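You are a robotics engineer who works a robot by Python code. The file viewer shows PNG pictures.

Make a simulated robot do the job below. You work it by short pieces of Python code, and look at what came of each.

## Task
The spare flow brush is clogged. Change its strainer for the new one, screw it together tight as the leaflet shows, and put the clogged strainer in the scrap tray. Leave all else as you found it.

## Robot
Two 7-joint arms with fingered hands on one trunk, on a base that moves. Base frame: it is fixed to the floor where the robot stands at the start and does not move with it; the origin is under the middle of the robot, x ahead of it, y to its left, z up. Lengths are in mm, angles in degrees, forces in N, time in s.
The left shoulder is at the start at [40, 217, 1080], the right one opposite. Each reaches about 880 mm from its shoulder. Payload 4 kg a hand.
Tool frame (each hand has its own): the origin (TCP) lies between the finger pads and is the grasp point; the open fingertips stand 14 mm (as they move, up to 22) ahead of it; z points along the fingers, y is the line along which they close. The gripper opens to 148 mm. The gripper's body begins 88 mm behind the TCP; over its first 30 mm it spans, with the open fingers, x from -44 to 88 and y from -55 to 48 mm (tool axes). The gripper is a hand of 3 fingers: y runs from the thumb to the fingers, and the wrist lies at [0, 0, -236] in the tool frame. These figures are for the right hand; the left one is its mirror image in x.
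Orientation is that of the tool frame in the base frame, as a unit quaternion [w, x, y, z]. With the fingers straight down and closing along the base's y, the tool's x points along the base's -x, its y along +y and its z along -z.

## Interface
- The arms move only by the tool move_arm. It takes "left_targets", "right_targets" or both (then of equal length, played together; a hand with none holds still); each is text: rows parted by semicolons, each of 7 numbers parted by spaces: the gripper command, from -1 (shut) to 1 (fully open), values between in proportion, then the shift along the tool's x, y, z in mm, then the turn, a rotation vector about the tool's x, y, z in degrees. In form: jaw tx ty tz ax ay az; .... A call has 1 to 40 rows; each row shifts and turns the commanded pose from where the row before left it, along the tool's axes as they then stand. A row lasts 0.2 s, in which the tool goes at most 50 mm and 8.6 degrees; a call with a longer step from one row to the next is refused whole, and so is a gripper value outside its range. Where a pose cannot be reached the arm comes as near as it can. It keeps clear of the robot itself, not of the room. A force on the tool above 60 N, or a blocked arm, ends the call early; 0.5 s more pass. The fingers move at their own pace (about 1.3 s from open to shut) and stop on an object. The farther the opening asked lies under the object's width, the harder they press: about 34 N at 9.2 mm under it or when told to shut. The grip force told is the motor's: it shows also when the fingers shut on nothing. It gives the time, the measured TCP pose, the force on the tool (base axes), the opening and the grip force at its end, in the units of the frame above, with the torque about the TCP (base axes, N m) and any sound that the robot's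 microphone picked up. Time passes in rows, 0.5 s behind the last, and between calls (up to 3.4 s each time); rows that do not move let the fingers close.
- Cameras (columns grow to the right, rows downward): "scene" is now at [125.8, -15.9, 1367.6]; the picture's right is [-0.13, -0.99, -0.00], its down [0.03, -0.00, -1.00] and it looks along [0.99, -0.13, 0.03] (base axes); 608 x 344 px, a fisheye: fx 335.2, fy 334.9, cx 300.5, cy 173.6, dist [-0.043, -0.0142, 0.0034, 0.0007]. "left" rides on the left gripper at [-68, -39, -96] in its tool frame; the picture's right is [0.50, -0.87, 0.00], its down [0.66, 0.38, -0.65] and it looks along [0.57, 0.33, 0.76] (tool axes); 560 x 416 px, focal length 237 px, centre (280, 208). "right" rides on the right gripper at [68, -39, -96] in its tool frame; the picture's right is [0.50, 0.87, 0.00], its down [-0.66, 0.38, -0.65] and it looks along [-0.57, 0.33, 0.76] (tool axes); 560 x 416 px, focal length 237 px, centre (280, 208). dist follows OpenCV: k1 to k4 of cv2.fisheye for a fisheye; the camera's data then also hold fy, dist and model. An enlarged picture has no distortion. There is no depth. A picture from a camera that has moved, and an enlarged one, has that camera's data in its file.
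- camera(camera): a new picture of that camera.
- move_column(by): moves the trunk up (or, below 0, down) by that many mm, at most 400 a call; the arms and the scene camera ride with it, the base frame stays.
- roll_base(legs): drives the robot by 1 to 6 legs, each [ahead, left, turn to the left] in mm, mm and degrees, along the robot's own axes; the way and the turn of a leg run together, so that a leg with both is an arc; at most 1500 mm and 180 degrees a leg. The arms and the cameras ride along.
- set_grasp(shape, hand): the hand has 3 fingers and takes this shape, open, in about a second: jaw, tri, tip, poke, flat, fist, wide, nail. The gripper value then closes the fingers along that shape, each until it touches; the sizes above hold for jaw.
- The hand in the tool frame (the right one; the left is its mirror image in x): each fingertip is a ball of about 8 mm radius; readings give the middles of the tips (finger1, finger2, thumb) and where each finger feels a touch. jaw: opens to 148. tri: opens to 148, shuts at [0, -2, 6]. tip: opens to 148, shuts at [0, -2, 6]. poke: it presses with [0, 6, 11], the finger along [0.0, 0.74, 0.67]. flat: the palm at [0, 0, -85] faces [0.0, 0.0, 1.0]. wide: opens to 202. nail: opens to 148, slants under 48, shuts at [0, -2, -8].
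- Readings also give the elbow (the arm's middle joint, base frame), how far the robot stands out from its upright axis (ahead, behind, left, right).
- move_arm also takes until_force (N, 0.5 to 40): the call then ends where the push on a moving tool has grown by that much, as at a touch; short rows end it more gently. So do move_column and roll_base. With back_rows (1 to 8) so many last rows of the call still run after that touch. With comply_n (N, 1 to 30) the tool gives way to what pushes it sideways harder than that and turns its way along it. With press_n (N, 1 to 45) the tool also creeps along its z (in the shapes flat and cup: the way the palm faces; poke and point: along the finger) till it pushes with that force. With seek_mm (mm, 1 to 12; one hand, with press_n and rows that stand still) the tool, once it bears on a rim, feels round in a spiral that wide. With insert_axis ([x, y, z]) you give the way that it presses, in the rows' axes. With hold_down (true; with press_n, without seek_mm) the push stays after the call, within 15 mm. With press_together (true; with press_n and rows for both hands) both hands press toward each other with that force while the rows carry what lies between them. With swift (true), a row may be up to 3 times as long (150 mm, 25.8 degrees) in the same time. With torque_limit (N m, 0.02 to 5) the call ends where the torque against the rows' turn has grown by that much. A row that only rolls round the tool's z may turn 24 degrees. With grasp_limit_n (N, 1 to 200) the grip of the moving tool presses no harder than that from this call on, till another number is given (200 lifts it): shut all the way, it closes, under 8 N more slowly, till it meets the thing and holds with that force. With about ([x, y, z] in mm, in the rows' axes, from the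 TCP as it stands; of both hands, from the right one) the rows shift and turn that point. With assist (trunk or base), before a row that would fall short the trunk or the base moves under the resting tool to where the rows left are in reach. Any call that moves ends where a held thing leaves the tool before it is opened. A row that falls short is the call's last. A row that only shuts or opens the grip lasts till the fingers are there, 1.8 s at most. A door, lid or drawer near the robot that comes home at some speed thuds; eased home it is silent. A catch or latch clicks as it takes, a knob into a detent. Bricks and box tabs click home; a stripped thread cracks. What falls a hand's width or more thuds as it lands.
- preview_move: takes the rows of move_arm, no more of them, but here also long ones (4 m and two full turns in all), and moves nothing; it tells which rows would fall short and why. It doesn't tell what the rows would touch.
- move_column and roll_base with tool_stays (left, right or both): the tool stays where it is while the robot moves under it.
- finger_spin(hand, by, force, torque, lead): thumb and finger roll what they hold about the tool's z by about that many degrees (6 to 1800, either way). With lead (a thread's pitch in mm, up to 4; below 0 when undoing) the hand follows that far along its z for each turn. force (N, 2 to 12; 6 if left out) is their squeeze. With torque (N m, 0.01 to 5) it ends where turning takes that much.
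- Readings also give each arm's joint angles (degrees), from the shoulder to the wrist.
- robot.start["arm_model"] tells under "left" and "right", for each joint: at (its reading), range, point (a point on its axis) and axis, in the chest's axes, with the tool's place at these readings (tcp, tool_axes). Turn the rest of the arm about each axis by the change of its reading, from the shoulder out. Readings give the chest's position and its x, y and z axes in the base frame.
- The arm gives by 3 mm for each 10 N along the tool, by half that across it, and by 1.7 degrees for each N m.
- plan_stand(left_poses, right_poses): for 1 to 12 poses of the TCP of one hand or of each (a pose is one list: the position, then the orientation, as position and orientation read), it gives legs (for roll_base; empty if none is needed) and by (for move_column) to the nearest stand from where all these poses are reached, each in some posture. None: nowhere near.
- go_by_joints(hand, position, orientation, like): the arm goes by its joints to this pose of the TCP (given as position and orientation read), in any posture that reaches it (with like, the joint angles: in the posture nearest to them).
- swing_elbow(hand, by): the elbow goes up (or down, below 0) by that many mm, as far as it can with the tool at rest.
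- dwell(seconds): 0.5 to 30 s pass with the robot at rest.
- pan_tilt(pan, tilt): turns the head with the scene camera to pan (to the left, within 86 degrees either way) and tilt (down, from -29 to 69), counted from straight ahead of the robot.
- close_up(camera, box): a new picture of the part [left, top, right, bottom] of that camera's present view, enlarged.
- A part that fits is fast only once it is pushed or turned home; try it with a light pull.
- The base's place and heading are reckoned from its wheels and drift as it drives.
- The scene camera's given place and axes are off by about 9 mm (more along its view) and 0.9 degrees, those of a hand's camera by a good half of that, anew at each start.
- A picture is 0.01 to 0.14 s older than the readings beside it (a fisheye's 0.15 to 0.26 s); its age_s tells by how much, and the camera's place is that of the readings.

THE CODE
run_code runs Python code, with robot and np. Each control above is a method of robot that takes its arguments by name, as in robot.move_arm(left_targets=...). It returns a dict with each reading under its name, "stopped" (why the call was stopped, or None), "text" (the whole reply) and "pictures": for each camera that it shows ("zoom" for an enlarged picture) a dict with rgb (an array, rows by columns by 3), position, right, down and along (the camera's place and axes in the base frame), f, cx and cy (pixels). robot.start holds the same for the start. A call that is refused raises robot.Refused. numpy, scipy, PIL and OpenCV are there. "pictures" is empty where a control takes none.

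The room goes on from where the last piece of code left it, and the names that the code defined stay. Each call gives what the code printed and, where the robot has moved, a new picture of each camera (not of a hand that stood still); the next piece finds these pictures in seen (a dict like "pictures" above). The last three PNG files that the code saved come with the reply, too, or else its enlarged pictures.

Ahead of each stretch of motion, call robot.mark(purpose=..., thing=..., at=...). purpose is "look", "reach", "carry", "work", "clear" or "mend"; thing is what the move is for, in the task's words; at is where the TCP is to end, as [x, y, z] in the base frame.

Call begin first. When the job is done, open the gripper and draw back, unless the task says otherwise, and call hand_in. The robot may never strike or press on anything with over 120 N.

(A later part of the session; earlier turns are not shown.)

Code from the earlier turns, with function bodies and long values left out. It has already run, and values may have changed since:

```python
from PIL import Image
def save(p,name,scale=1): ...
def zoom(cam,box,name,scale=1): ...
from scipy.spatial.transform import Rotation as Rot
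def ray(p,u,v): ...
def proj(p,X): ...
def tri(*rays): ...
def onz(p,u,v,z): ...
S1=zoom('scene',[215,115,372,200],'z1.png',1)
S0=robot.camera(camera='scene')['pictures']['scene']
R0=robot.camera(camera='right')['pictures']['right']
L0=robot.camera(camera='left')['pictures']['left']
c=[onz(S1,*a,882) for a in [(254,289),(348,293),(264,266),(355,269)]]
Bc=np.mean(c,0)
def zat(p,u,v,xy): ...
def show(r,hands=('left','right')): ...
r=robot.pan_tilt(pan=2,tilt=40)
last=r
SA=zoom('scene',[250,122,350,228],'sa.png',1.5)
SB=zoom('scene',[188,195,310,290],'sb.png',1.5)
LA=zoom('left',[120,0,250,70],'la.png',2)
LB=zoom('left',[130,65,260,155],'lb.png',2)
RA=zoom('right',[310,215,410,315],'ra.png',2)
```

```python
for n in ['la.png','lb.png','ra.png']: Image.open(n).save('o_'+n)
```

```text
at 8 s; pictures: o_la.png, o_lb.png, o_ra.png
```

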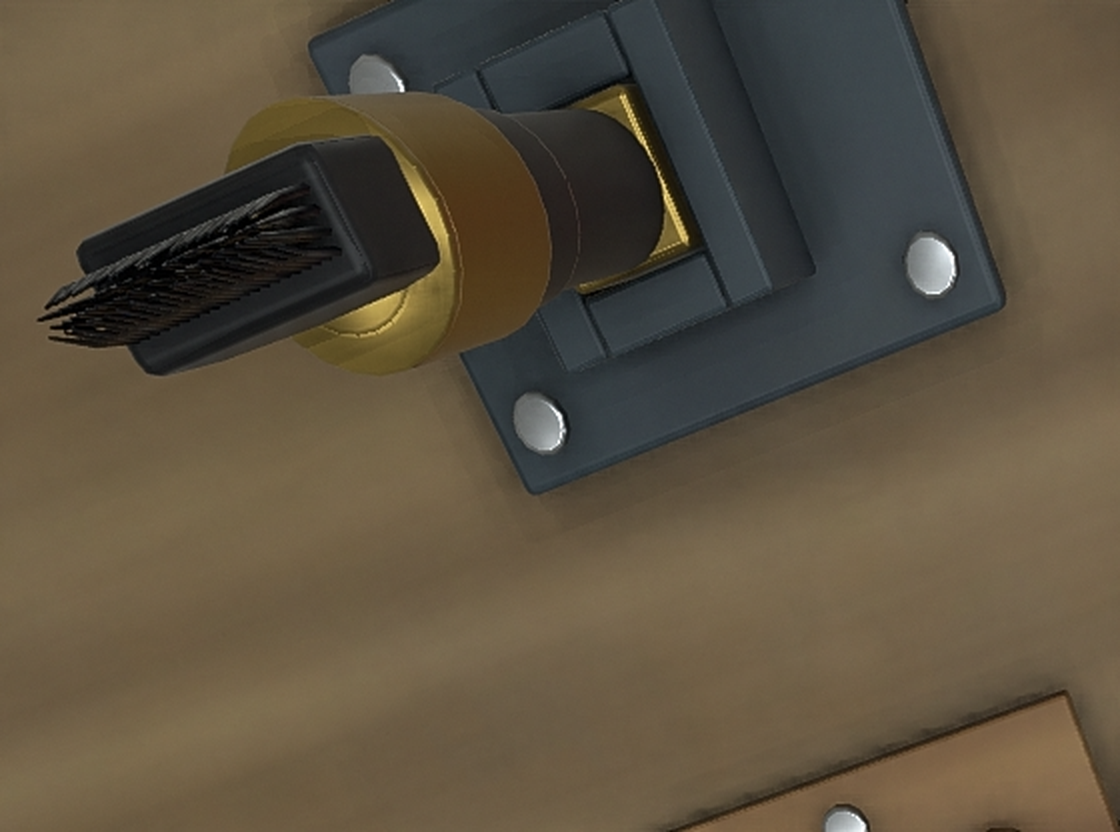

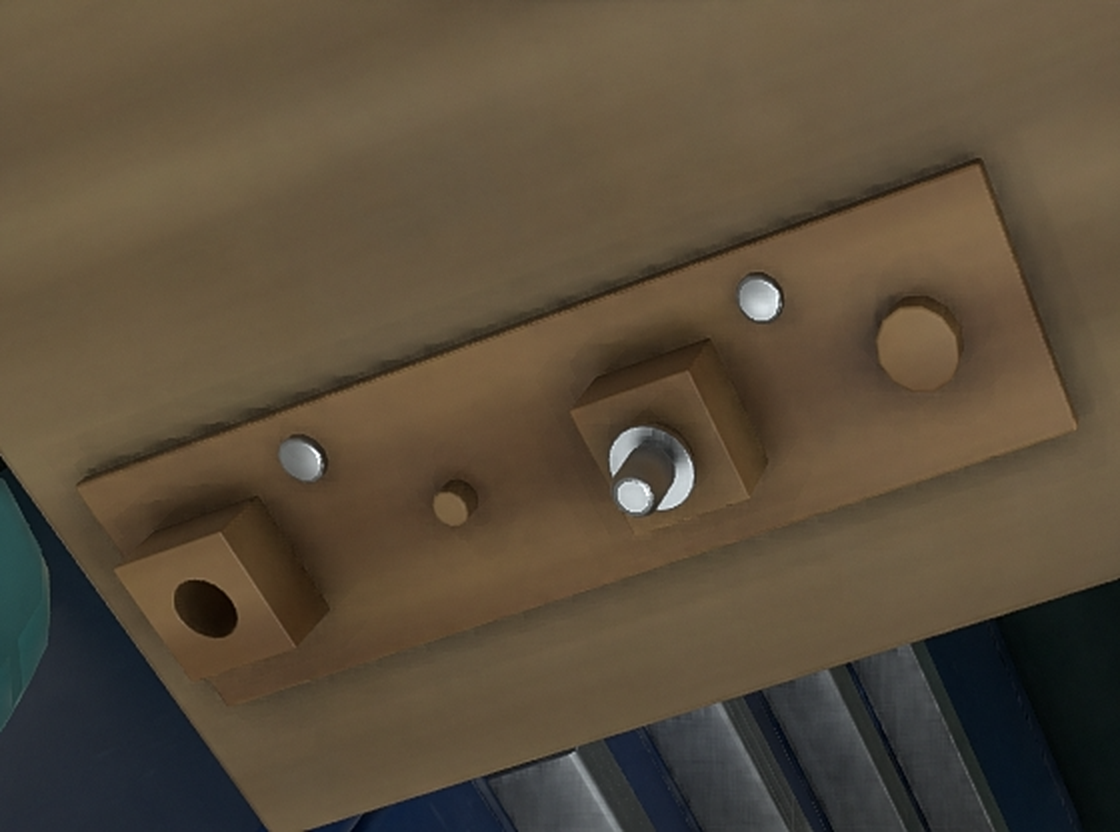

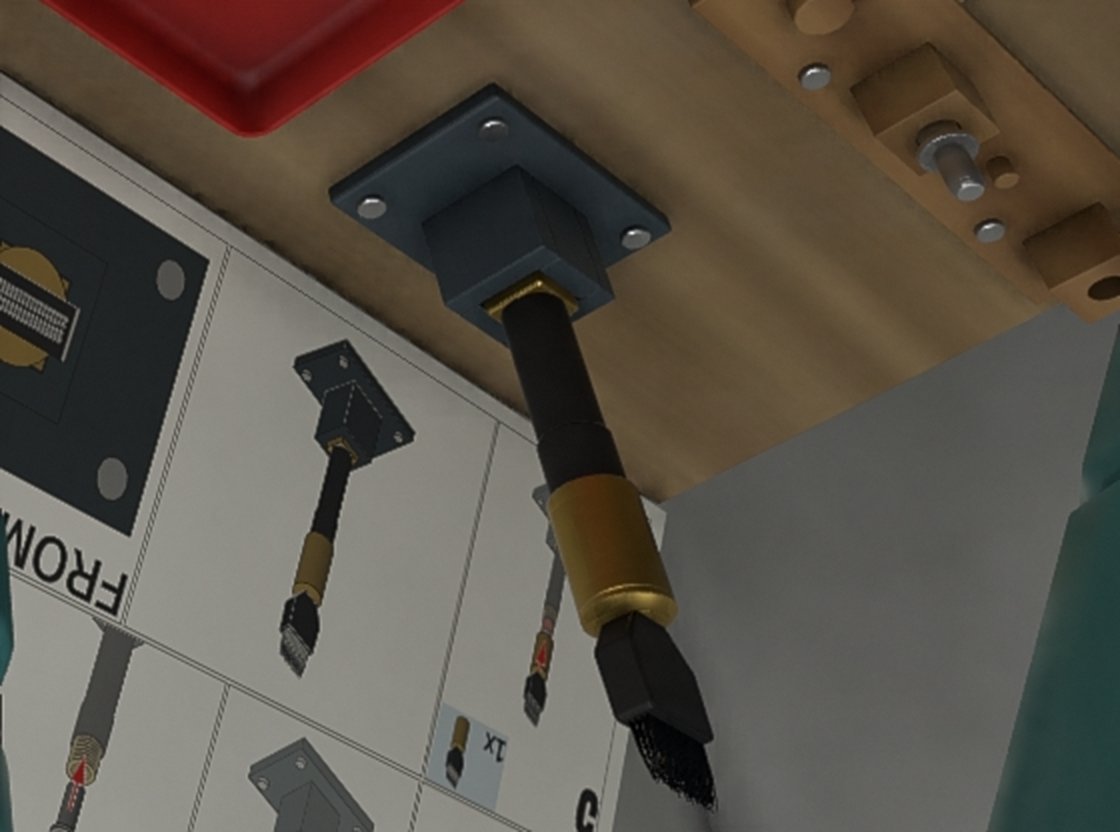

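```python
from scipy.optimize import least_squares
OBS=[]  # (cam, pic, name, u, v, sigma_px)
def add(cam,p,s,d,sig=1.0):
    meta={k:v for k,v in p.items() if k!='rgb'}
    for n,(u,v) in d.items(): OBS.append((cam,meta,n,u/s,v/s,sig))
add('scene',SA,1.5,{'sBL':(327,617),'sBR':(633,667),'sFL':(271,757),'sFR':(593,814)})
add('scene',SB,1.5,{'sBL':(736,86),'sFL':(691,199),'bL':(302,359),'bR':(680,432),'hole':(165,346),'peg':(367,417),'PEG':(765,494),'new':(547,364)})
add('left',LA,2,{'sFL':(539,424),'sFR':(930,265)})
add('left',LB,2,{'bL':(301,459),'bR':(760,298),'hole':(205,608),'peg':(451,508),'PEG':(918,348),'new':(632,496)})
add('right',RA,2,{'sBR':(372,208),'sFR':(494,130),'sFL':(636,239),'bR':(816,77),'bL':(990,232),'new':(970,191),'peg':(1006,180)})
CAL={c:np.zeros(6) for c in ('scene','left','right')}
SIG={'scene':[6,6,9,.6,.6,.6],'left':[3.5,3.5,5,.35,.35,.35],'right':[3.5,3.5,5,.35,.35,.35]}
def corr(p,c):
    A=np.array([p['right'],p['down'],p['along']]).T
    U,_,Vt=np.linalg.svd(A);A=U@Vt
    q=dict(p);q['position']=np.array(p['position'])+A@c[:3]
    B=A@Rot.from_rotvec(np.radians(c[3:])).as_matrix()
    q['right'],q['down'],q['along']=B.T
    return q
PTS={}
KNOWN={}   # name -> (xyz, sigma xyz)
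EXTRA=[]   # functions of the points giving residuals
def bundle(verbose=True):
    names=sorted({o[2] for o in OBS})
    for n in names:
        if n not in PTS:
            rs=[ray(o[1],o[3],o[4]) for o in OBS if o[2]==n]
            PTS[n]=np.array(KNOWN[n][0],float) if n in KNOWN else tri(*rs)[0]
    cams=list(CAL)
    x0=np.concatenate([CAL[c] for c in cams]+[PTS[n] for n in names])
    def unpack(x): return {c:x[6*i:6*i+6] for i,c in enumerate(cams)},{n:x[18+3*i:21+3*i] for i,n in enumerate(names)}
    def res(x,detail=False):
        C,P=unpack(x);out=[];cache={}
        for cam,p,n,u,v,sig in OBS:
            if id(p) not in cache: cache[id(p)]=corr(p,C[cam])
            q=cache[id(p)]
            dist=np.linalg.norm(P[n]-q['position'])
            e=(proj(q,P[n])-[u,v])*dist/p['f']   # mm
            if detail: print(cam,n,e)
            out+=list(e/np.hypot(0.2,sig*dist/p['f']))
        for c in cams: out+=list(C[c]/SIG[c])
        for n,(X,s) in KNOWN.items():
            if n in P: out+=list((P[n]-X)/s)
        for f in EXTRA: out+=list(f(P))
        return np.array(out)
    s=least_squares(res,x0)
    C,P=unpack(s.x);CAL.update(C);PTS.update(P)
    cov=np.linalg.inv(s.jac.T@s.jac);sd=np.sqrt(np.diag(cov))
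    if verbose:
        print('chi2',2*s.cost,'n',len(s.fun)-len(s.x))
        for i,c in enumerate(cams): print(c,CAL[c],'+-',sd[6*i:6*i+6])
        for i,n in enumerate(names): print(n,PTS[n],'+-',sd[18+3*i:21+3*i])
    return lambda:res(s.x,True)
def level(P):
    z=[P[n][2] for n in ('sBL','sBR','sFL','sFR')]
    return [(a-np.mean(z))/0.1 for a in z]+[(P['bL'][2]-P['bR'][2])/0.1]
EXTRA.append(level)
det=bundle();det()
Bc=np.mean([PTS[n] for n in ('sBL','sBR','sFL','sFR')],0);print('stand centre',Bc)
d=PTS['sFL']-PTS['sFR'];print(np.degrees(np.arctan2(d[1],d[0])),np.linalg.norm(d))
```

```text
chi2 11.791406872772987 n 29
scene [-9.68  1.11 -1.03 -0.55 -0.09  0.76] +- [4.22 4.22 4.94 0.36 0.35 0.26]
left [ 3.92 -2.42 -2.2   0.29  0.38 -0.19] +- [3.15 2.96 3.41 0.31 0.3  0.28]
right [ 1.08  1.31 -0.28 -0.14  0.15  0.06] +- [3.02 3.11 3.88 0.28 0.26 0.25]
PEG [ 907.63 -365.29  866.94] +- [3.94 4.   6.28]
bL [ 996.6  -255.65  861.63] +- [4.82 5.22 6.41]
bR [ 937.96 -350.09  861.63] +- [4.19 4.19 6.41]
hole [ 996.77 -221.52  880.43] +- [4.82 5.56 6.2 ]
new [ 937.52 -317.04  904.58] +- [4.09 4.37 5.75]
peg [ 966.59 -269.86  866.53] +- [4.51 5.01 6.37]
sBL [1060.2  -401.13  864.55] +- [5.36 4.02 6.47]
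sBR [1018.48 -468.49  864.55] +- [4.88 3.52 6.47]
sFL [1017.82 -375.04  864.55] +- [4.9  4.09 6.47]
sFR [ 975.89 -442.4   864.55] +- [4.44 3.54 6.47]
scene sBL [0.03 0.07]
scene sBR [-0.03  0.01]
scene sFL [0.18 0.15]
scene sFR [ 0.07 -0.04]
scene sBL [-0.04 -0.1 ]
scene sFL [ 0.04 -0.  ]
scene bL [ 0.06 -0.02]
scene bR [0.01 0.11]
scene hole [0.01 0.01]
scene peg [-0.03 -0.09]
scene PEG [-0.14 -0.05]
scene new [-0.24 -0.08]
left sFL [-0.26  0.05]
left sFR [-0.02  0.01]
left bL [0.   0.08]
left bR [-0.07 -0.01]
left hole [-0.01  0.01]
left peg [ 0.02 -0.02]
left PEG [ 0.16 -0.06]
left new [ 0.27 -0.09]
right sBR [-0.07 -0.05]
right sFR [0.16 0.05]
right sFL [ 0.11 -0.03]
right bR [-0.1  0. ]
right bL [0.01 0.17]
right new [-0.09  0.09]
right peg [ 0.05 -0.18]
stand centre [1018.1  -421.76  864.55]
58.105885039980414 79.3454078091457
at 8 s; pictures: none, as the robot has not moved
```

```python
from PIL import ImageDraw
def RT(r,h):
    q=r[h+'_orientation'];return Rot.from_quat([q[1],q[2],q[3],q[0]]).as_matrix(),np.array(r[h+'_position'],float)
def tips(r,h):
    R,p=RT(r,h);return [p+R@np.array(t) for t in r[h+'_fingertips']]
def cz(cam,p): return corr(p,CAL[cam])
def overlay(cam,p,curves,name,scale=1.5,cal=True):
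    q=cz(cam,p) if cal else p
    im=Image.fromarray(p['rgb']);im=im.resize((int(im.width*scale),int(im.height*scale)),Image.LANCZOS);d=ImageDraw.Draw(im)
    for c in curves:
        c=np.atleast_2d(c);uv=np.array([proj(q,X) for X in c])*scale
        if len(uv)==1:
            u,v=uv[0];d.line([u-6,v,u+6,v],fill=(255,0,255));d.line([u,v-6,u,v+6],fill=(255,0,255))
        else: d.line([tuple(a) for a in uv],fill=(0,255,0))
    im.save(name)
def circ(c,r,ax=(0,0,1),n=48):
    ax=np.array(ax,float);ax/=np.linalg.norm(ax);a=np.cross(ax,[1,0.1,0]);a/=np.linalg.norm(a);b=np.cross(ax,a)
    t=np.linspace(0,2*np.pi,n+1);return np.array(c)+r*(np.outer(np.cos(t),a)+np.outer(np.sin(t),b))
def ball(cam,p,c,r): return circ(c,r,np.array(c)-cz(cam,p)['position'])
def zoomat(cam,X,half,name=None,scale=1.5):
    p=robot.camera(camera=cam)['pictures'][cam]
    u,v=proj(cz(cam,p),X);H,W=p['rgb'].shape[:2]
    hy=half*(416/560 if cam!='scene' else 1)
    u=np.clip(u,half,W-half);v=np.clip(v,hy,H-hy)
    z=robot.close_up(camera=cam,box=[float(u-half),float(v-hy),float(u+half),float(v+hy)])['pictures']['zoom']
    if name: save(z,name,scale)
    return z
T=tips(last,'left');print(T)
SF=zoom('scene',[300,0,450,120],'x.png')
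overlay('scene',SF,[ball('scene',SF,t,8) for t in T]+T,'a.png')
Lf=robot.camera(camera='left')['pictures']['left']
overlay('left',Lf,[ball('left',Lf,t,8) for t in T]+T,'b.png',2)
Rf=robot.camera(camera='right')['pictures']['right'];T2=tips(last,'right')
overlay('right',Rf,[ball('right',Rf,t,8) for t in T2+T]+T2+T,'c.png',2)
```

```text
[array([ 967.1 , -436.6 , 1213.31]), array([ 834.04, -389.93, 1213.26]), array([ 859.96, -529.74, 1213.03])]
at 8 s; pictures: a.png, b.png, c.png
```

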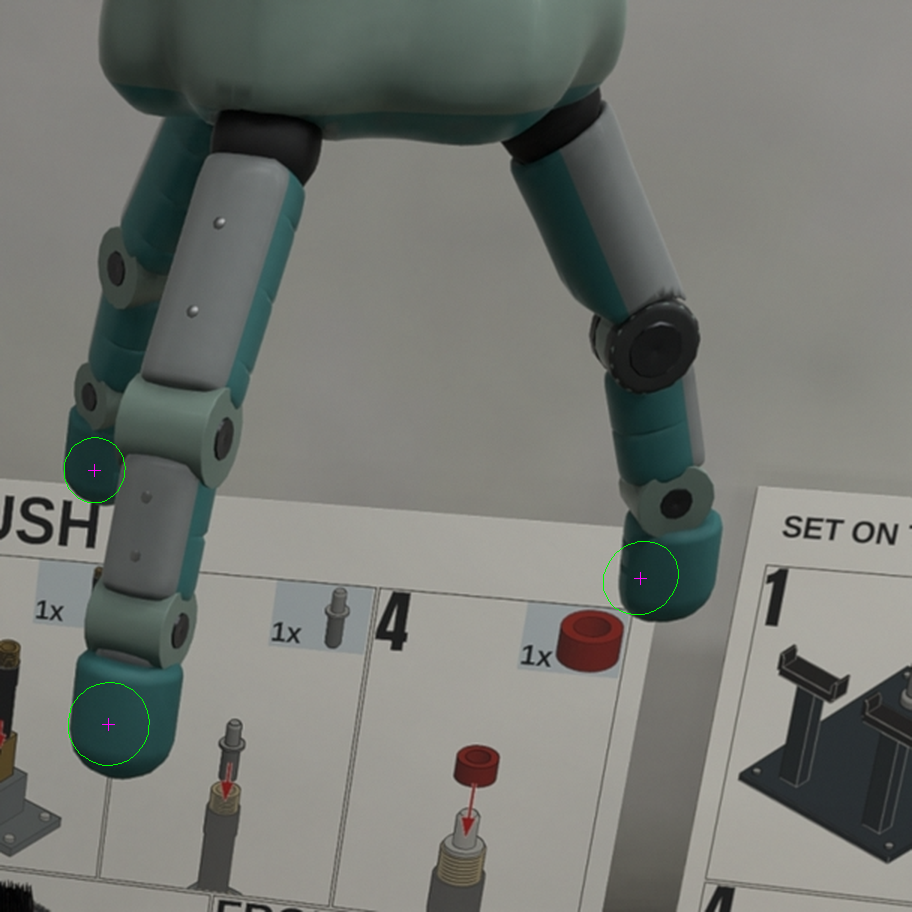

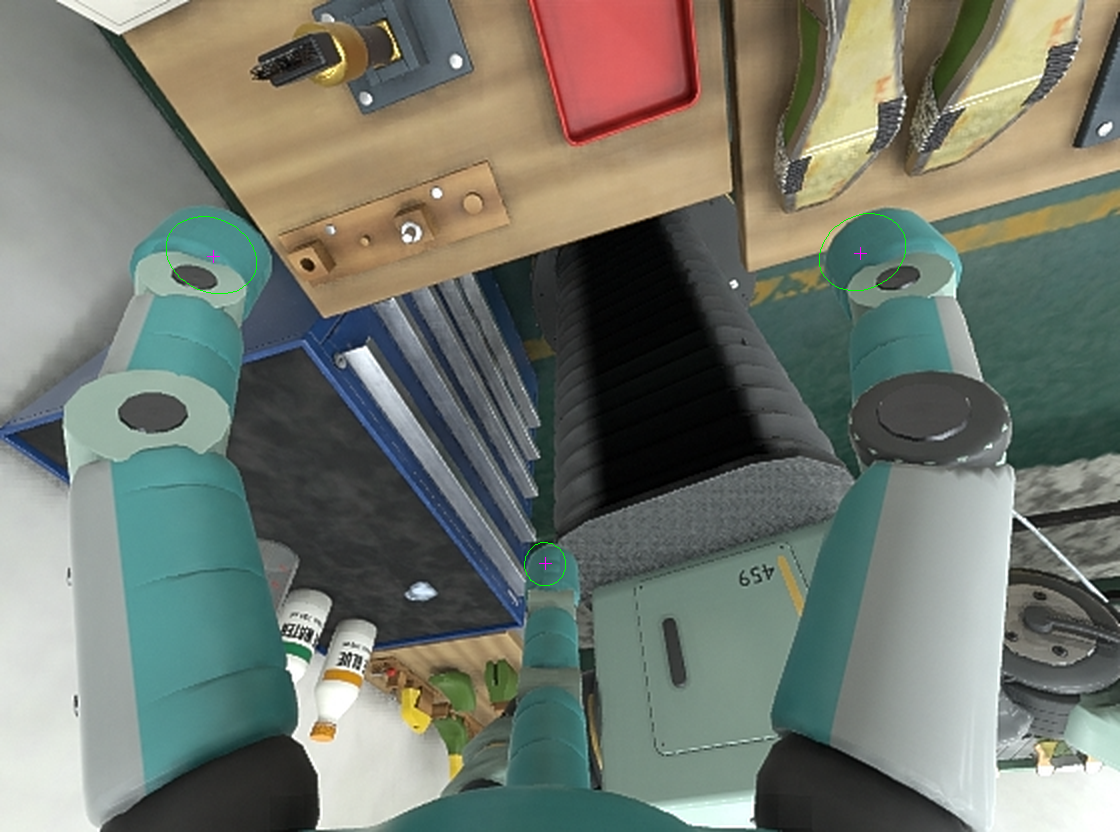

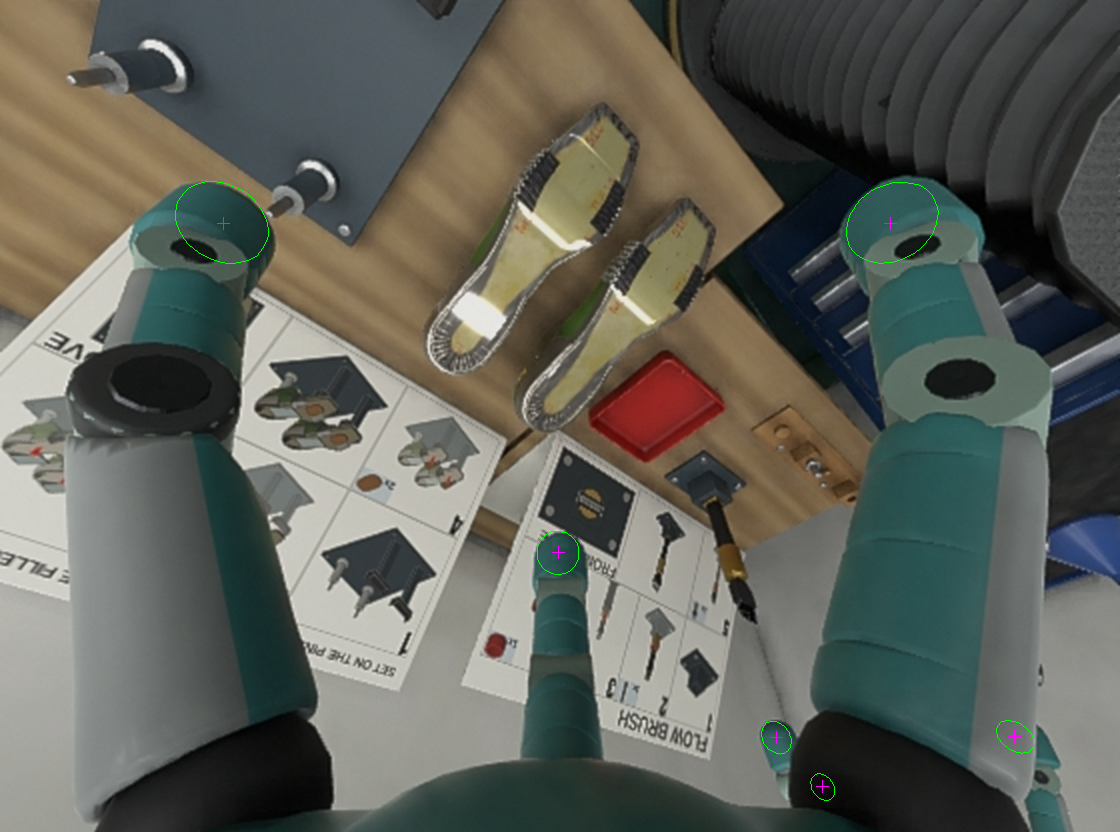

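```python
from scipy.interpolate import CubicSpline, PchipInterpolator
from scipy.spatial.transform import Slerp
def Rdown(yaw):  # yaw 0: tool x = -base x, y = base y, z down
    return Rot.from_euler('z',yaw,degrees=True).as_matrix()@np.diag([-1.,1,-1])
def yaw_of(R): return np.degrees(np.arctan2(-R[0,1],R[1,1]))
def jaw(w): return float(np.clip(w/74-1,-1,1))
def rows_from(R0,p0,poses):
    out=[];R,p=R0,np.array(p0,float)
    for (Rn,pn,j) in poses:
        t=R.T@(np.array(pn)-p);a=np.degrees(Rot.from_matrix(R.T@Rn).as_rotvec())
        out.append('%.4f %.3f %.3f %.3f %.3f %.3f %.3f'%(j,*t,*a));R,p=Rn,np.array(pn,float)
    return '; '.join(out)
def ease(n,ramp=0.3):
    t=(np.arange(n)+.5)/n;v=np.minimum(1,np.minimum(t,1-t)/ramp);v=0.12+0.88*np.sin(v*np.pi/2);s=np.cumsum(v);return s/s[-1]
def plan(start,pts,dyaw=0,w0=None,w1=None,vmax=40,amax=7.8,nmin=3,Rend=None,wspan=(0,1),yspan=(0,1)):
    R0,p0=start
    P=np.array([p0]+[np.array(a,float) for a in pts]);L=np.r_[0,np.cumsum(np.maximum(1e-3,np.linalg.norm(np.diff(P,axis=0),axis=1)))]
    sp=PchipInterpolator(L/L[-1],P)
    y0=yaw_of(R0);tilt=Rot.from_matrix(Rdown(y0).T@R0).as_rotvec()
    tilt1=np.zeros(3) if Rend is None else Rot.from_matrix(Rdown(y0+dyaw).T@Rend).as_rotvec()
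    for n in range(nmin,80):
        s=ease(n);Q=sp(s);sy=np.clip((s-yspan[0])/(yspan[1]-yspan[0]),0,1)
        if np.linalg.norm(np.diff(np.vstack([p0,Q]),axis=0),axis=1).max()<=vmax and np.abs(np.diff(np.r_[0,sy*dyaw])).max()<=amax: break
    sw=np.clip((s-wspan[0])/(wspan[1]-wspan[0]),0,1)
    return [(Rdown(y0+dyaw*b)@Rot.from_rotvec(tilt*(1-a)+tilt1*a).as_matrix(),q,jaw(w0+(w1-w0)*c)) for a,b,c,q in zip(s,sy,sw,Q)]
def zat(cam,p,u,v,xy):
    o,d=ray(cz(cam,p),u,v);t=((np.array(xy[:2])-o[:2])@d[:2])/(d[:2]@d[:2]);return o+t*d
ax=np.array([Bc[0],Bc[1],0.])
up=np.array([0,0,1.])
overlay('scene',SA,[circ(ax+up*z,13) for z in (969,1006)]+[circ(ax+up*z,11) for z in (950,)]+[ax+up*1054,ax+up*1038],'a.png')
overlay('left',LA,[circ(ax+up*z,13) for z in (969,1006)]+[ax+up*1054,ax+up*1038],'b.png',2)
st=RT(last,'left')
ps=plan(st,[[985,-430,1165],[1018,-422,1090]],dyaw=-75,w0=148,w1=70)
print(len(ps));print(robot.preview_move(left_targets=rows_from(*st,ps))['text'])
```

```text
12
every row is in reach
left fingertips at the last pose, as now bent (base frame): [[1052.0, -495.0, 1085.0], [1063.0, -353.0, 1085.0], [935.0, -415.0, 1085.0]]
at 8 s; pictures: scene, a.png, b.png
```

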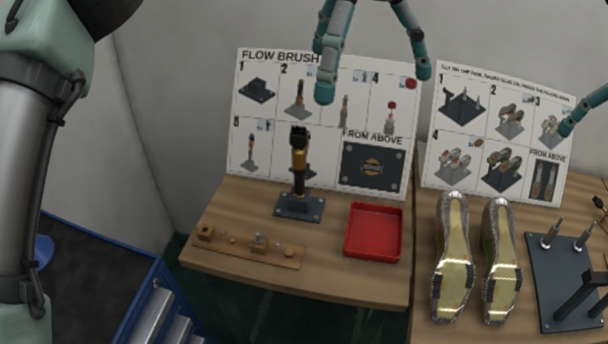

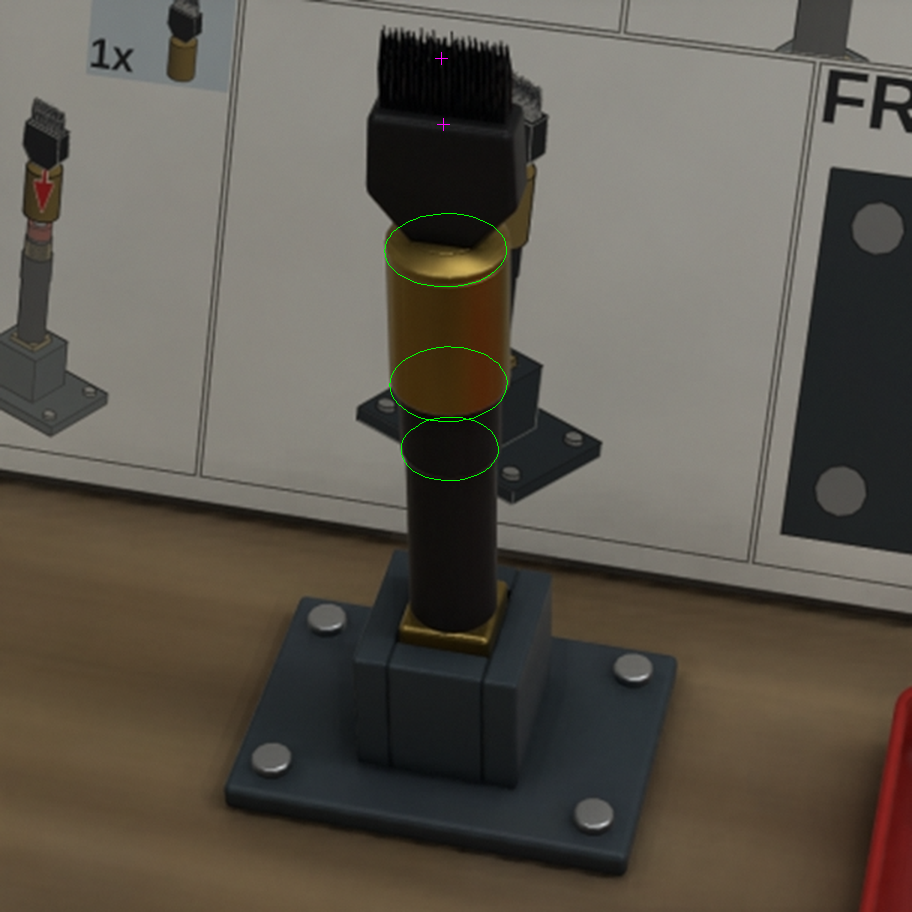

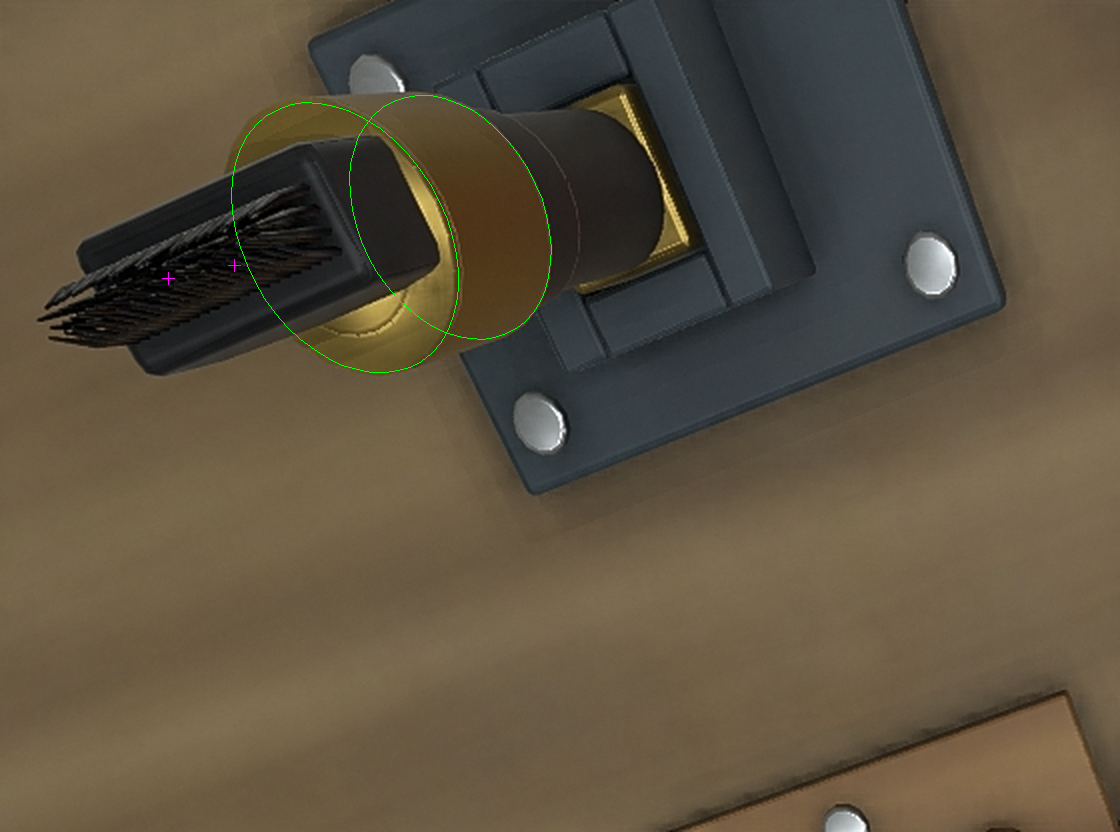

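```python
robot.mark(purpose="reach", thing="the brush head", at=[1018,-422,991])
ps=plan(st,[[985,-430,1165],[1018,-422,1085]],dyaw=-55,w0=148,w1=76)
last=robot.move_arm(left_targets=rows_from(*st,ps));show(last)
print(yaw_of(RT(last,'left')[0]))
```

```text
t 11.6 stopped None
left pos [1016.2 -420.4 1084.6] q [0.0, 0.603, 0.798, -0.001] F [1.0, 0.3, 0.7] T [-0.02, 0.03, -0.05] w 75.0 g 0.1
   j [113.1, 3.7, -106.2, 51.5, -100.9, 114.2, -137.0] elbow [870.7, -177.3, 1292.7] tips [[-39.6, 22.4, 5.5], [40.8, 23.4, 5.5], [0.2, -46.0, 5.3]]
right pos [ 633.4 -702.5 1202.1] q [-0.001, 0.171, 0.985, 0.001] F [-0.1, -0.6, -0.2] T [0.02, 0.01, -0.01] w 147.8 g 0.1
   j [-0.7, 135.1, 19.5, 108.6, -76.7, 108.2, 82.2] elbow [352.3, -711.9, 1422.8] tips [[71.1, 41.1, 6.4], [-71.2, 41.4, 6.1], [0.2, -81.5, 6.2]]
   left joints allow a turn about the tool's z of: [30.0, -320.0]
   robot x, y, heading: [441.9, -248.6, -19.7]
   chest position: [445.3, -253.1, 1155.4]
-74.15229572898001
at 12 s; pictures: scene, left
```

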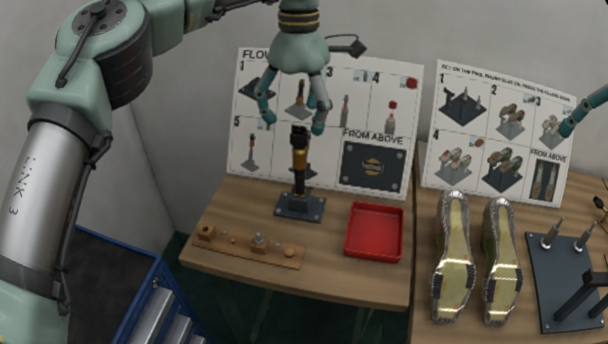

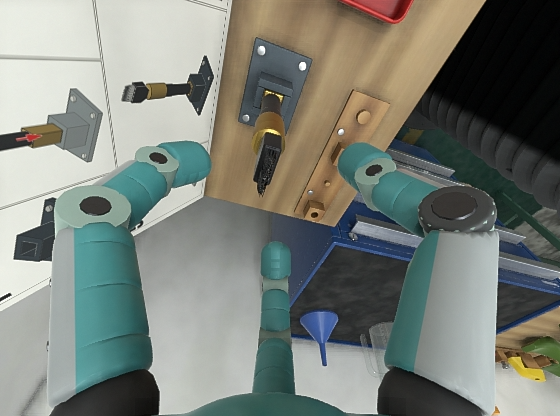

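```python
r=robot.camera(camera='left');print(r['text'][:300])
LC=zoom('left',[205,30,345,135],'a.png',2)
LD=zoom('left',[255,85,435,230],'b.png',2)
SC=zoom('scene',[245,60,355,170],'c.png',1.5)
for p,s in ((LC,2),(LD,2)):
    print({n:tuple(np.round(proj(cz('left',p),X)*s)) for n,X in PTS.items()})
```

```text
taken
{'PEG': (np.float64(1275.0), np.float64(682.0)), 'bL': (np.float64(844.0), np.float64(1284.0)), 'bR': (np.float64(1090.0), np.float64(798.0)), 'hole': (np.float64(877.0), np.float64(1460.0)), 'new': (np.float64(1159.0), np.float64(1084.0)), 'peg': (np.float64(982.0), np.float64(1215.0)), 'sBL': (np.float64(331.0), np.float64(688.0)), 'sBR': (np.float64(454.0), np.float64(148.0)), 'sFL': (np.float64(614.0), np.float64(777.0)), 'sFR': (np.float64(785.0), np.float64(271.0))}
{'PEG': (np.float64(676.0), np.float64(178.0)), 'bL': (np.float64(364.0), np.float64(614.0)), 'bR': (np.float64(542.0), np.float64(263.0)), 'hole': (np.float64(388.0), np.float64(741.0)), 'new': (np.float64(592.0), np.float64(469.0)), 'peg': (np.float64(464.0), np.float64(564.0)), 'sBL': (np.float64(-7.0), np.float64(183.0)), 'sBR': (np.float64(82.0), np.float64(-209.0)), 'sFL': (np.float64(198.0), np.float64(247.0)), 'sFR': (np.float64(321.0), np.float64(-119.0))}
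at 12 s; pictures: a.png, b.png, c.png
```

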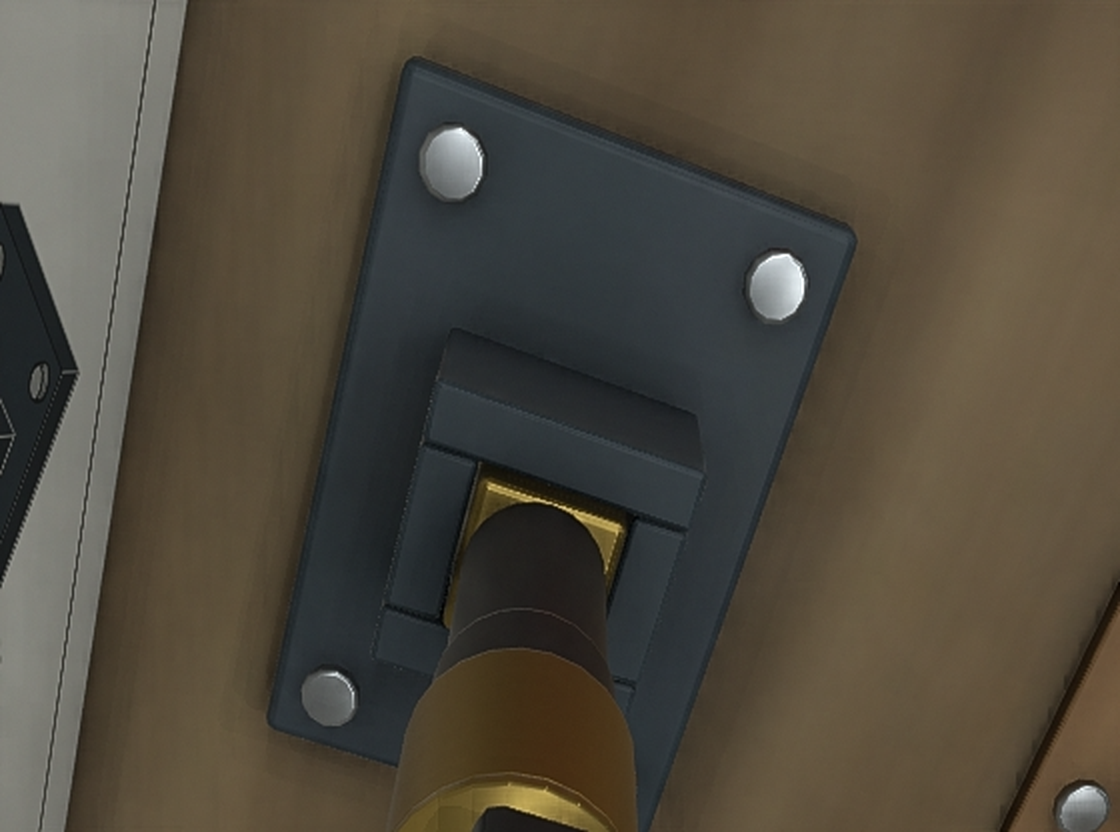

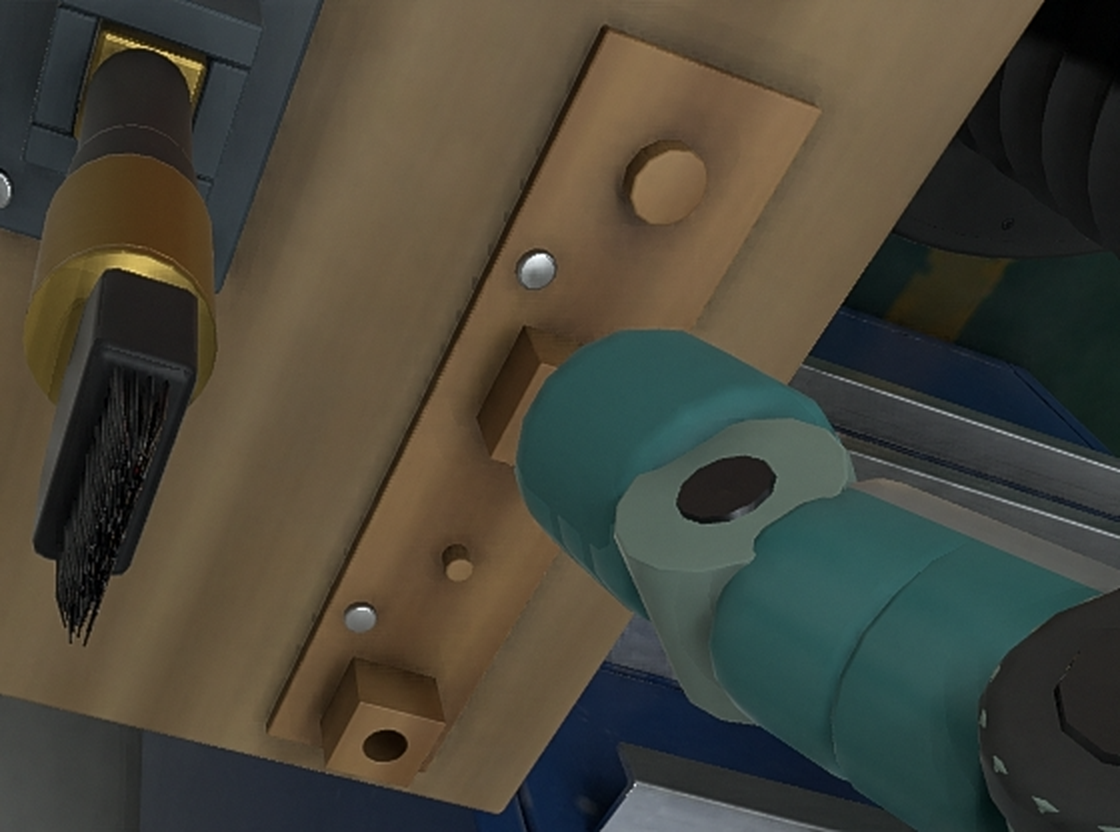

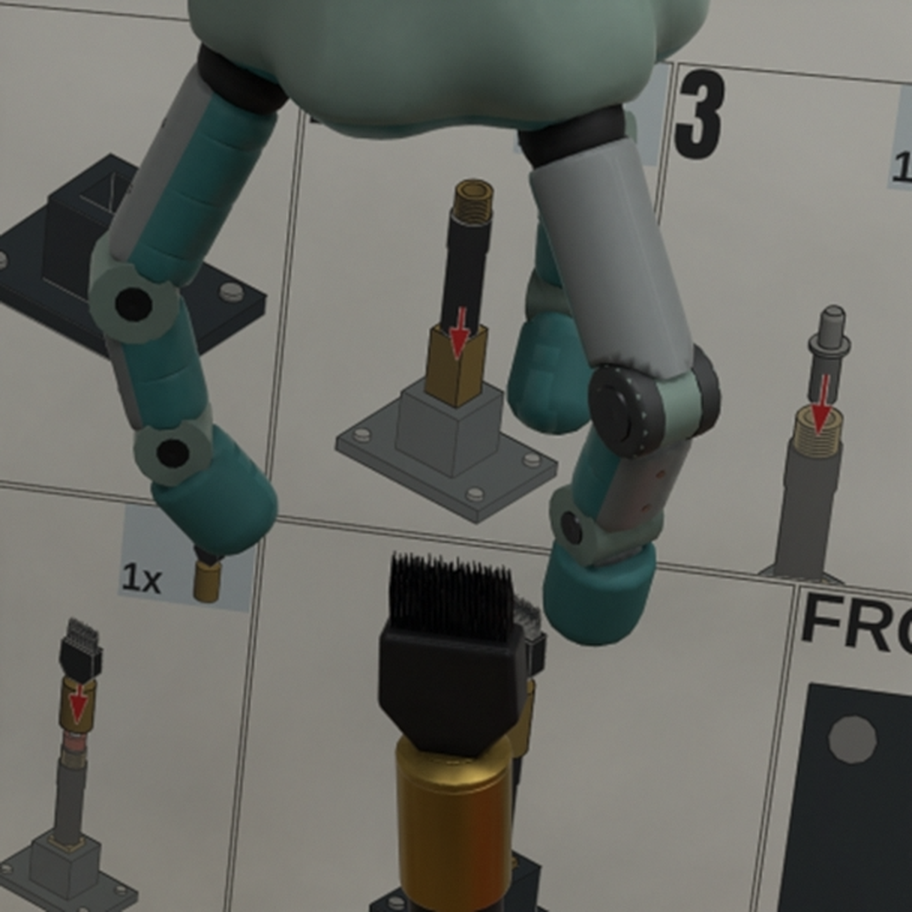

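```python
add('left',LC,2,{'sBR':(451,163),'sFR':(776,287),'sBL':(329,698),'bR':(1081,807)})
add('left',LD,2,{'PEG':(669,186),'bR':(536,270),'peg':(459,569),'bL':(360,618),'hole':(385,745)})
# finger-joint marks: (cam, pic, hand, hand pose, finger index, key, u, v)
FOBS=[]
def meta(p): return {k:v for k,v in p.items() if k!='rgb'}
def addf(cam,p,s,h,pose,key,lst):
    for fi,jn,u,v in lst: FOBS.append((cam,meta(p),h,pose,fi,key+jn,u/s,v/s))
def pose_from_cam(h,p):
    pass
poseL0=st
poseR0=(Rot.from_quat([0.171,0.985,0.002,-0.001]).as_matrix(),np.array([635.1,-703.2,1202.9]))
poseL1=RT(last,'left')
addf('left',Lf,2,'left',poseL0,'148',[(0,'d',192,277),(0,'m',153,412),(2,'d',897,277)])
addf('right',Rf,2,'right',poseR0,'148',[(2,'d',192,250),(0,'d',917,246),(0,'m',959,379)])
addf('scene',SF,1.5,'left',poseL0,'148',[(0,'d',88,397),(0,'m',115,268),(1,'d',181,630),(1,'m',225,438),(2,'d',678,504)])
addf('scene',SC,1.5,'left',poseL1,'75',[(1,'d',172,454),(1,'m',132,304),(2,'d',570,526)])
addf('left',LD,2,'left',poseL1,'75',[(2,'d',726,488)])
Lf1=robot.camera(camera='left')['pictures']['left']
addf('left',Lf1,1,'left',poseL1,'75',[(0,'d',158,158),(0,'m',94.5,206)])
FP={'148d':[84,-10],'148m':[75,-42],'75d':[58,-8],'75m':[66,-42]};FW={'d':9.,'m':11.}
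def fdir(h,fi):
    a=np.radians([30,150,270][fi]);v=np.array([np.cos(a),np.sin(a),0.])
    if h=='left': v[0]*=-1
    return v
def skey(cam,p): return (cam,)+tuple(np.round(p['position'],1))
STA={}
def bundle(verbose=True,sp=0.6,sr=0.12):
    names=sorted({o[2] for o in OBS})
    for n in names:
        if n not in PTS: PTS[n]=tri(*[ray(cz(o[0],o[1]),o[3],o[4]) for o in OBS if o[2]==n])[0]
    stas=sorted({skey(o[0],o[1]) for o in OBS+FOBS})
    for s in stas: STA.setdefault(s,np.zeros(6))
    blocks=[('C',c,CAL[c]) for c in CAL]+[('P',n,PTS[n]) for n in names]+[('S',s,STA[s]) for s in stas]+[('F',k,np.array(v,float)) for k,v in FP.items()]+[('W',k,np.atleast_1d(v).astype(float)) for k,v in FW.items()]
    idx={};i=0
    for t,k,v in blocks: idx[t,k]=slice(i,i+len(v));i+=len(v)
    x0=np.concatenate([b[2] for b in blocks])
    def res(x,detail=False):
        g=lambda t,k:x[idx[t,k]]
        out=[];cache={}
        def cam_(cam,p):
            if id(p) not in cache: cache[id(p)]=corr(p,g('C',cam)+g('S',skey(cam,p)))
            return cache[id(p)]
        for cam,p,n,u,v,sig in OBS:
            q=cam_(cam,p);X=g('P',n);dist=np.linalg.norm(X-q['position'])
            e=(proj(q,X)-[u,v])*dist/p['f']
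            if detail: print(cam,n,e)
            out+=list(e/np.hypot(0.15,sig*dist/p['f']))
        for cam,p,h,(R,t),fi,key,u,v in FOBS:
            q=corr(p,g('C',cam)) if cam==h else cam_(cam,p)
            d=fdir(h,fi);tg=np.cross([0,0,1.],d);rho,z=g('F',key);w=g('W',key[-1])[0]
            c=t+R@(d*rho+[0,0,z]);sg=np.sign((q['position']-c)@(R@tg));X=c+sg*w*(R@tg)
            dist=np.linalg.norm(X-q['position']);e=(proj(q,X)-[u,v])*dist/p['f']
            if detail: print(cam,h,fi,key,e)
            out+=list(e/(0.35 if cam==h else 0.7))
        for c in CAL: out+=list(g('C',c)/SIG[c])
        for s in stas: out+=list(g('S',s)/([sp]*3+[sr]*3))
        P={n:g('P',n) for n in names}
        for n,(X,s) in KNOWN.items():
            if n in P: out+=list((P[n]-X)/s)
        for f in EXTRA: out+=list(f(P))
        return np.array(out)
    s=least_squares(res,x0)
    sd=np.sqrt(np.diag(np.linalg.pinv(s.jac.T@s.jac)))
    for t,k,v in blocks:
        {'C':CAL,'P':PTS,'S':STA,'F':FP,'W':FW}[t][k]=s.x[idx[t,k]].copy()
        if verbose: print(k,s.x[idx[t,k]],'+-',sd[idx[t,k]]) if t!='S' else print(k[0],s.x[idx[t,k]])
    print('chi2',round(2*s.cost,1),'dof',len(s.fun)-len(s.x))
    return lambda:res(s.x,True)
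def cz(cam,p): return corr(p,CAL[cam]+STA.get(skey(cam,p),0))
det=bundle();det()
Bc=np.mean([PTS[n] for n in ('sBL','sBR','sFL','sFR')],0);print('stand centre',Bc)
```

```text
scene [-11.2   -4.46   1.9   -1.06  -0.22   0.88] +- [1.49 2.79 2.7  0.2  0.18 0.18]
left [ 3.18 -3.79 -2.53  0.16  0.01 -0.63] +- [0.46 1.81 2.18 0.18 0.2  0.11]
right [ 0.21  0.18 -0.84 -0.03  0.19  0.5 ] +- [0.41 1.79 2.17 0.17 0.16 0.13]
PEG [ 911.92 -362.87  863.5 ] +- [1.05 1.11 3.31]
bL [1001.41 -252.03  858.12] +- [1.35 1.5  3.33]
bR [ 942.42 -347.46  858.12] +- [1.09 1.14 3.33]
hole [1001.13 -218.01  877.91] +- [1.38 1.59 3.32]
new [ 941.66 -314.4   901.98] +- [1.07 1.17 3.22]
peg [ 971.07 -266.59  863.48] +- [1.26 1.42 3.35]
sBL [1065.48 -398.34  859.93] +- [1.38 1.09 3.37]
sBR [1023.4  -466.49  859.93] +- [1.15 0.95 3.37]
sFL [1023.12 -372.22  859.94] +- [1.24 1.11 3.37]
sFR [ 980.83 -440.19  859.93] +- [1.04 0.95 3.37]
left [ 0.13 -0.5  -0.05  0.18  0.07  0.05]
left [ 0.13  0.51  0.19 -0.13  0.01  0.07]
right [ 0.01  0.18  0.09 -0.06 -0.01 -0.02]
scene [-0.19 -0.27 -0.04 -0.   -0.04 -0.06]
scene [ 0.08  0.23  0.05 -0.04  0.03  0.09]
148d [ 77.23 -15.9 ] +- [0.55 2.75]
148m [ 65.13 -47.23] +- [0.57 2.74]
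75d [ 55.   -13.41] +- [0.4  2.77]
75m [ 61.71 -44.66] +- [0.56 2.76]
d [9.22] +- [0.43]
m [9.93] +- [0.49]
chi2 216.6 dof 71
scene sBL [-0.08 -0.01]
scene sBR [ 0.28 -0.  ]
scene sFL [0.06 0.17]
scene sFR [0.15 0.09]
scene sBL [-0.15 -0.17]
scene sFL [-0.08  0.02]
scene bL [-0.18 -0.05]
scene bR [0.17 0.08]
scene hole [-0.13 -0.11]
scene peg [-0.08 -0.16]
scene PEG [0.1  0.04]
scene new [-0.06  0.06]
left sFL [-0.13 -0.18]
left sFR [-0.1  0.1]
left bL [ 0.15 -0.18]
left bR [-0.14 -0.02]
left hole [ 0.27 -0.01]
left peg [ 0.04 -0.05]
left PEG [-0.   -0.03]
left new [0.07 0.03]
right sBR [0.36 0.16]
right sFR [0.1  0.35]
right sFL [ 0.21 -0.26]
right bR [-0.55  0.31]
right bL [ 0.14 -0.34]
right new [-0.2   0.23]
right peg [ 0.03 -0.35]
left sBR [-0.05  0.1 ]
left sFR [-0.05 -0.03]
left sBL [ 0.08 -0.16]
left bR [0.18 0.25]
left PEG [-0.02  0.15]
left bR [ 0.07 -0.05]
left peg [0.07 0.01]
left bL [-0.15 -0.07]
left hole [-0.21  0.  ]
left left 0 148d [-0.7  -0.82]
left left 0 148m [-0.63 -0.2 ]
left left 2 148d [-1.32  0.66]
right right 2 148d [ 0.01 -0.18]
right right 0 148d [ 0.56 -0.14]
right right 0 148m [-0.58  0.28]
scene left 0 148d [-0.06 -0.37]
scene left 0 148m [-0.03  0.35]
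scene left 1 148d [ 0.32 -0.18]
scene left 1 148m [0.43 0.06]
scene left 2 148d [-1.18 -0.38]
scene left 1 75d [ 1.23 -2.31]
scene left 1 75m [-0.67  0.15]
scene left 2 75d [-0.44  2.49]
left left 2 75d [ 1.64 -2.09]
left left 0 75d [1.28 2.34]
left left 0 75m [0.09 0.1 ]
stand centre [1023.21 -419.31  859.93]
at 12 s; pictures: none, as the robot has not moved
```

```python
FOBS=[(c,p,h,po,fi,(('T'+k) if fi==2 else k),u,v) for c,p,h,po,fi,k,u,v in FOBS]
FP['T148d']=FP['148d'].copy();FP['T75d']=FP['75d'].copy()
det=bundle();det()
Bc=np.mean([PTS[n] for n in ('sBL','sBR','sFL','sFR')],0);print('stand centre',Bc)
ax=np.array([Bc[0],Bc[1],0.])
overlay('scene',SC,[circ(ax+up*z,13.4) for z in (968,1005)]+[ax+up*1057,ax+up*1038],'a.png')
overlay('left',LD,[circ(ax+up*z,13.4) for z in (968,1005)]+[ax+up*1057,ax+up*1038],'b.png',2)
```

```text
scene [-14.48  -2.14   0.7   -0.89   0.13   0.69] +- [1.59 2.8  2.69 0.21 0.19 0.19]
left [ 1.8  -3.79 -3.21  0.27  0.34 -0.09] +- [0.7  1.81 2.18 0.18 0.2  0.14]
right [ 0.28  0.09 -1.93 -0.03  0.05  0.39] +- [0.74 1.79 2.17 0.18 0.16 0.16]
PEG [ 910.2  -364.24  863.73] +- [1.19 1.16 3.32]
bL [ 999.82 -254.1   858.12] +- [1.49 1.55 3.33]
bR [ 940.75 -348.98  858.12] +- [1.23 1.19 3.33]
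hole [ 999.88 -219.88  877.34] +- [1.52 1.63 3.32]
new [ 940.37 -315.69  901.59] +- [1.21 1.22 3.23]
peg [ 969.61 -268.33  863.25] +- [1.4  1.46 3.36]
sBL [1063.47 -400.56  860.44] +- [1.49 1.14 3.39]
sBR [1021.42 -468.39  860.44] +- [1.25 0.99 3.39]
sFL [1021.17 -374.18  860.45] +- [1.37 1.16 3.38]
sFR [ 978.92 -441.92  860.44] +- [1.16 1.   3.38]
left [-0.02 -0.04 -0.01  0.02  0.03 -0.04]
left [-0.    0.01  0.22  0.01  0.   -0.01]
right [ 0.06  0.07  0.05 -0.02  0.02 -0.02]
scene [-0.01 -0.11  0.02 -0.    0.05  0.04]
scene [-0.13  0.09 -0.02 -0.03 -0.05 -0.01]
148d [ 77.99 -14.79] +- [0.67 2.77]
148m [ 66.3 -46.7] +- [0.71 2.74]
75d [58.18 -9.83] +- [0.61 2.81]
75m [ 63.22 -43.98] +- [0.7  2.77]
T148d [ 78.56 -15.29] +- [0.67 2.78]
T75d [ 52.71 -14.46] +- [0.67 2.79]
d [8.67] +- [0.43]
m [9.47] +- [0.51]
chi2 22.5 dof 67
scene sBL [0.01 0.  ]
scene sBR [0.19 0.09]
scene sFL [0.1  0.12]
scene sFR [0.1  0.08]
scene sBL [-0.07 -0.17]
scene sFL [-0.04 -0.03]
scene bL [-0.11 -0.14]
scene bR [0.11 0.16]
scene hole [-0.13 -0.13]
scene peg [-0.11 -0.17]
scene PEG [0.08 0.02]
scene new [-0.11  0.01]
left sFL [-0.13 -0.07]
left sFR [-0.07 -0.02]
left bL [0.08 0.01]
left bR [-0.16 -0.02]
left hole [0.16 0.07]
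left peg [-0.01  0.02]
left PEG [0.03 0.04]
left new [ 0.14 -0.02]
right sBR [0.19 0.01]
right sFR [0.16 0.26]
right sFL [ 0.2  -0.17]
right bR [-0.31  0.19]
right bL [ 0.   -0.15]
right new [-0.13  0.18]
right peg [ 0.   -0.29]
left sBR [-0.09  0.08]
left sFR [0.01 0.  ]
left sBL [ 0.07 -0.04]
left bR [0.1  0.17]
left PEG [-0.09  0.09]
left bR [-0.01 -0.14]
left peg [ 0.09 -0.17]
left bL [ 0.   -0.12]
left hole [-0.14 -0.22]
left left 0 148d [ 0.2  -0.15]
left left 0 148m [-0.23  0.02]
left left 2 T148d [0.03 0.03]
right right 2 T148d [-0.03 -0.17]
right right 0 148d [0.21 0.14]
right right 0 148m [-0.2   0.01]
scene left 0 148d [0.09 0.02]
scene left 0 148m [0.03 0.2 ]
scene left 1 148d [ 0.04 -0.03]
scene left 1 148m [0.17 0.01]
scene left 2 T148d [-0.6  -0.25]
scene left 1 75d [-0.06  0.1 ]
scene left 1 75m [-0.23 -0.04]
scene left 2 T75d [0.12 0.06]
left left 2 T75d [-0.01  0.03]
left left 0 75d [-0.    0.04]
left left 0 75m [0.04 0.01]
stand centre [1021.25 -421.26  860.44]
at 12 s; pictures: a.png, b.png
```

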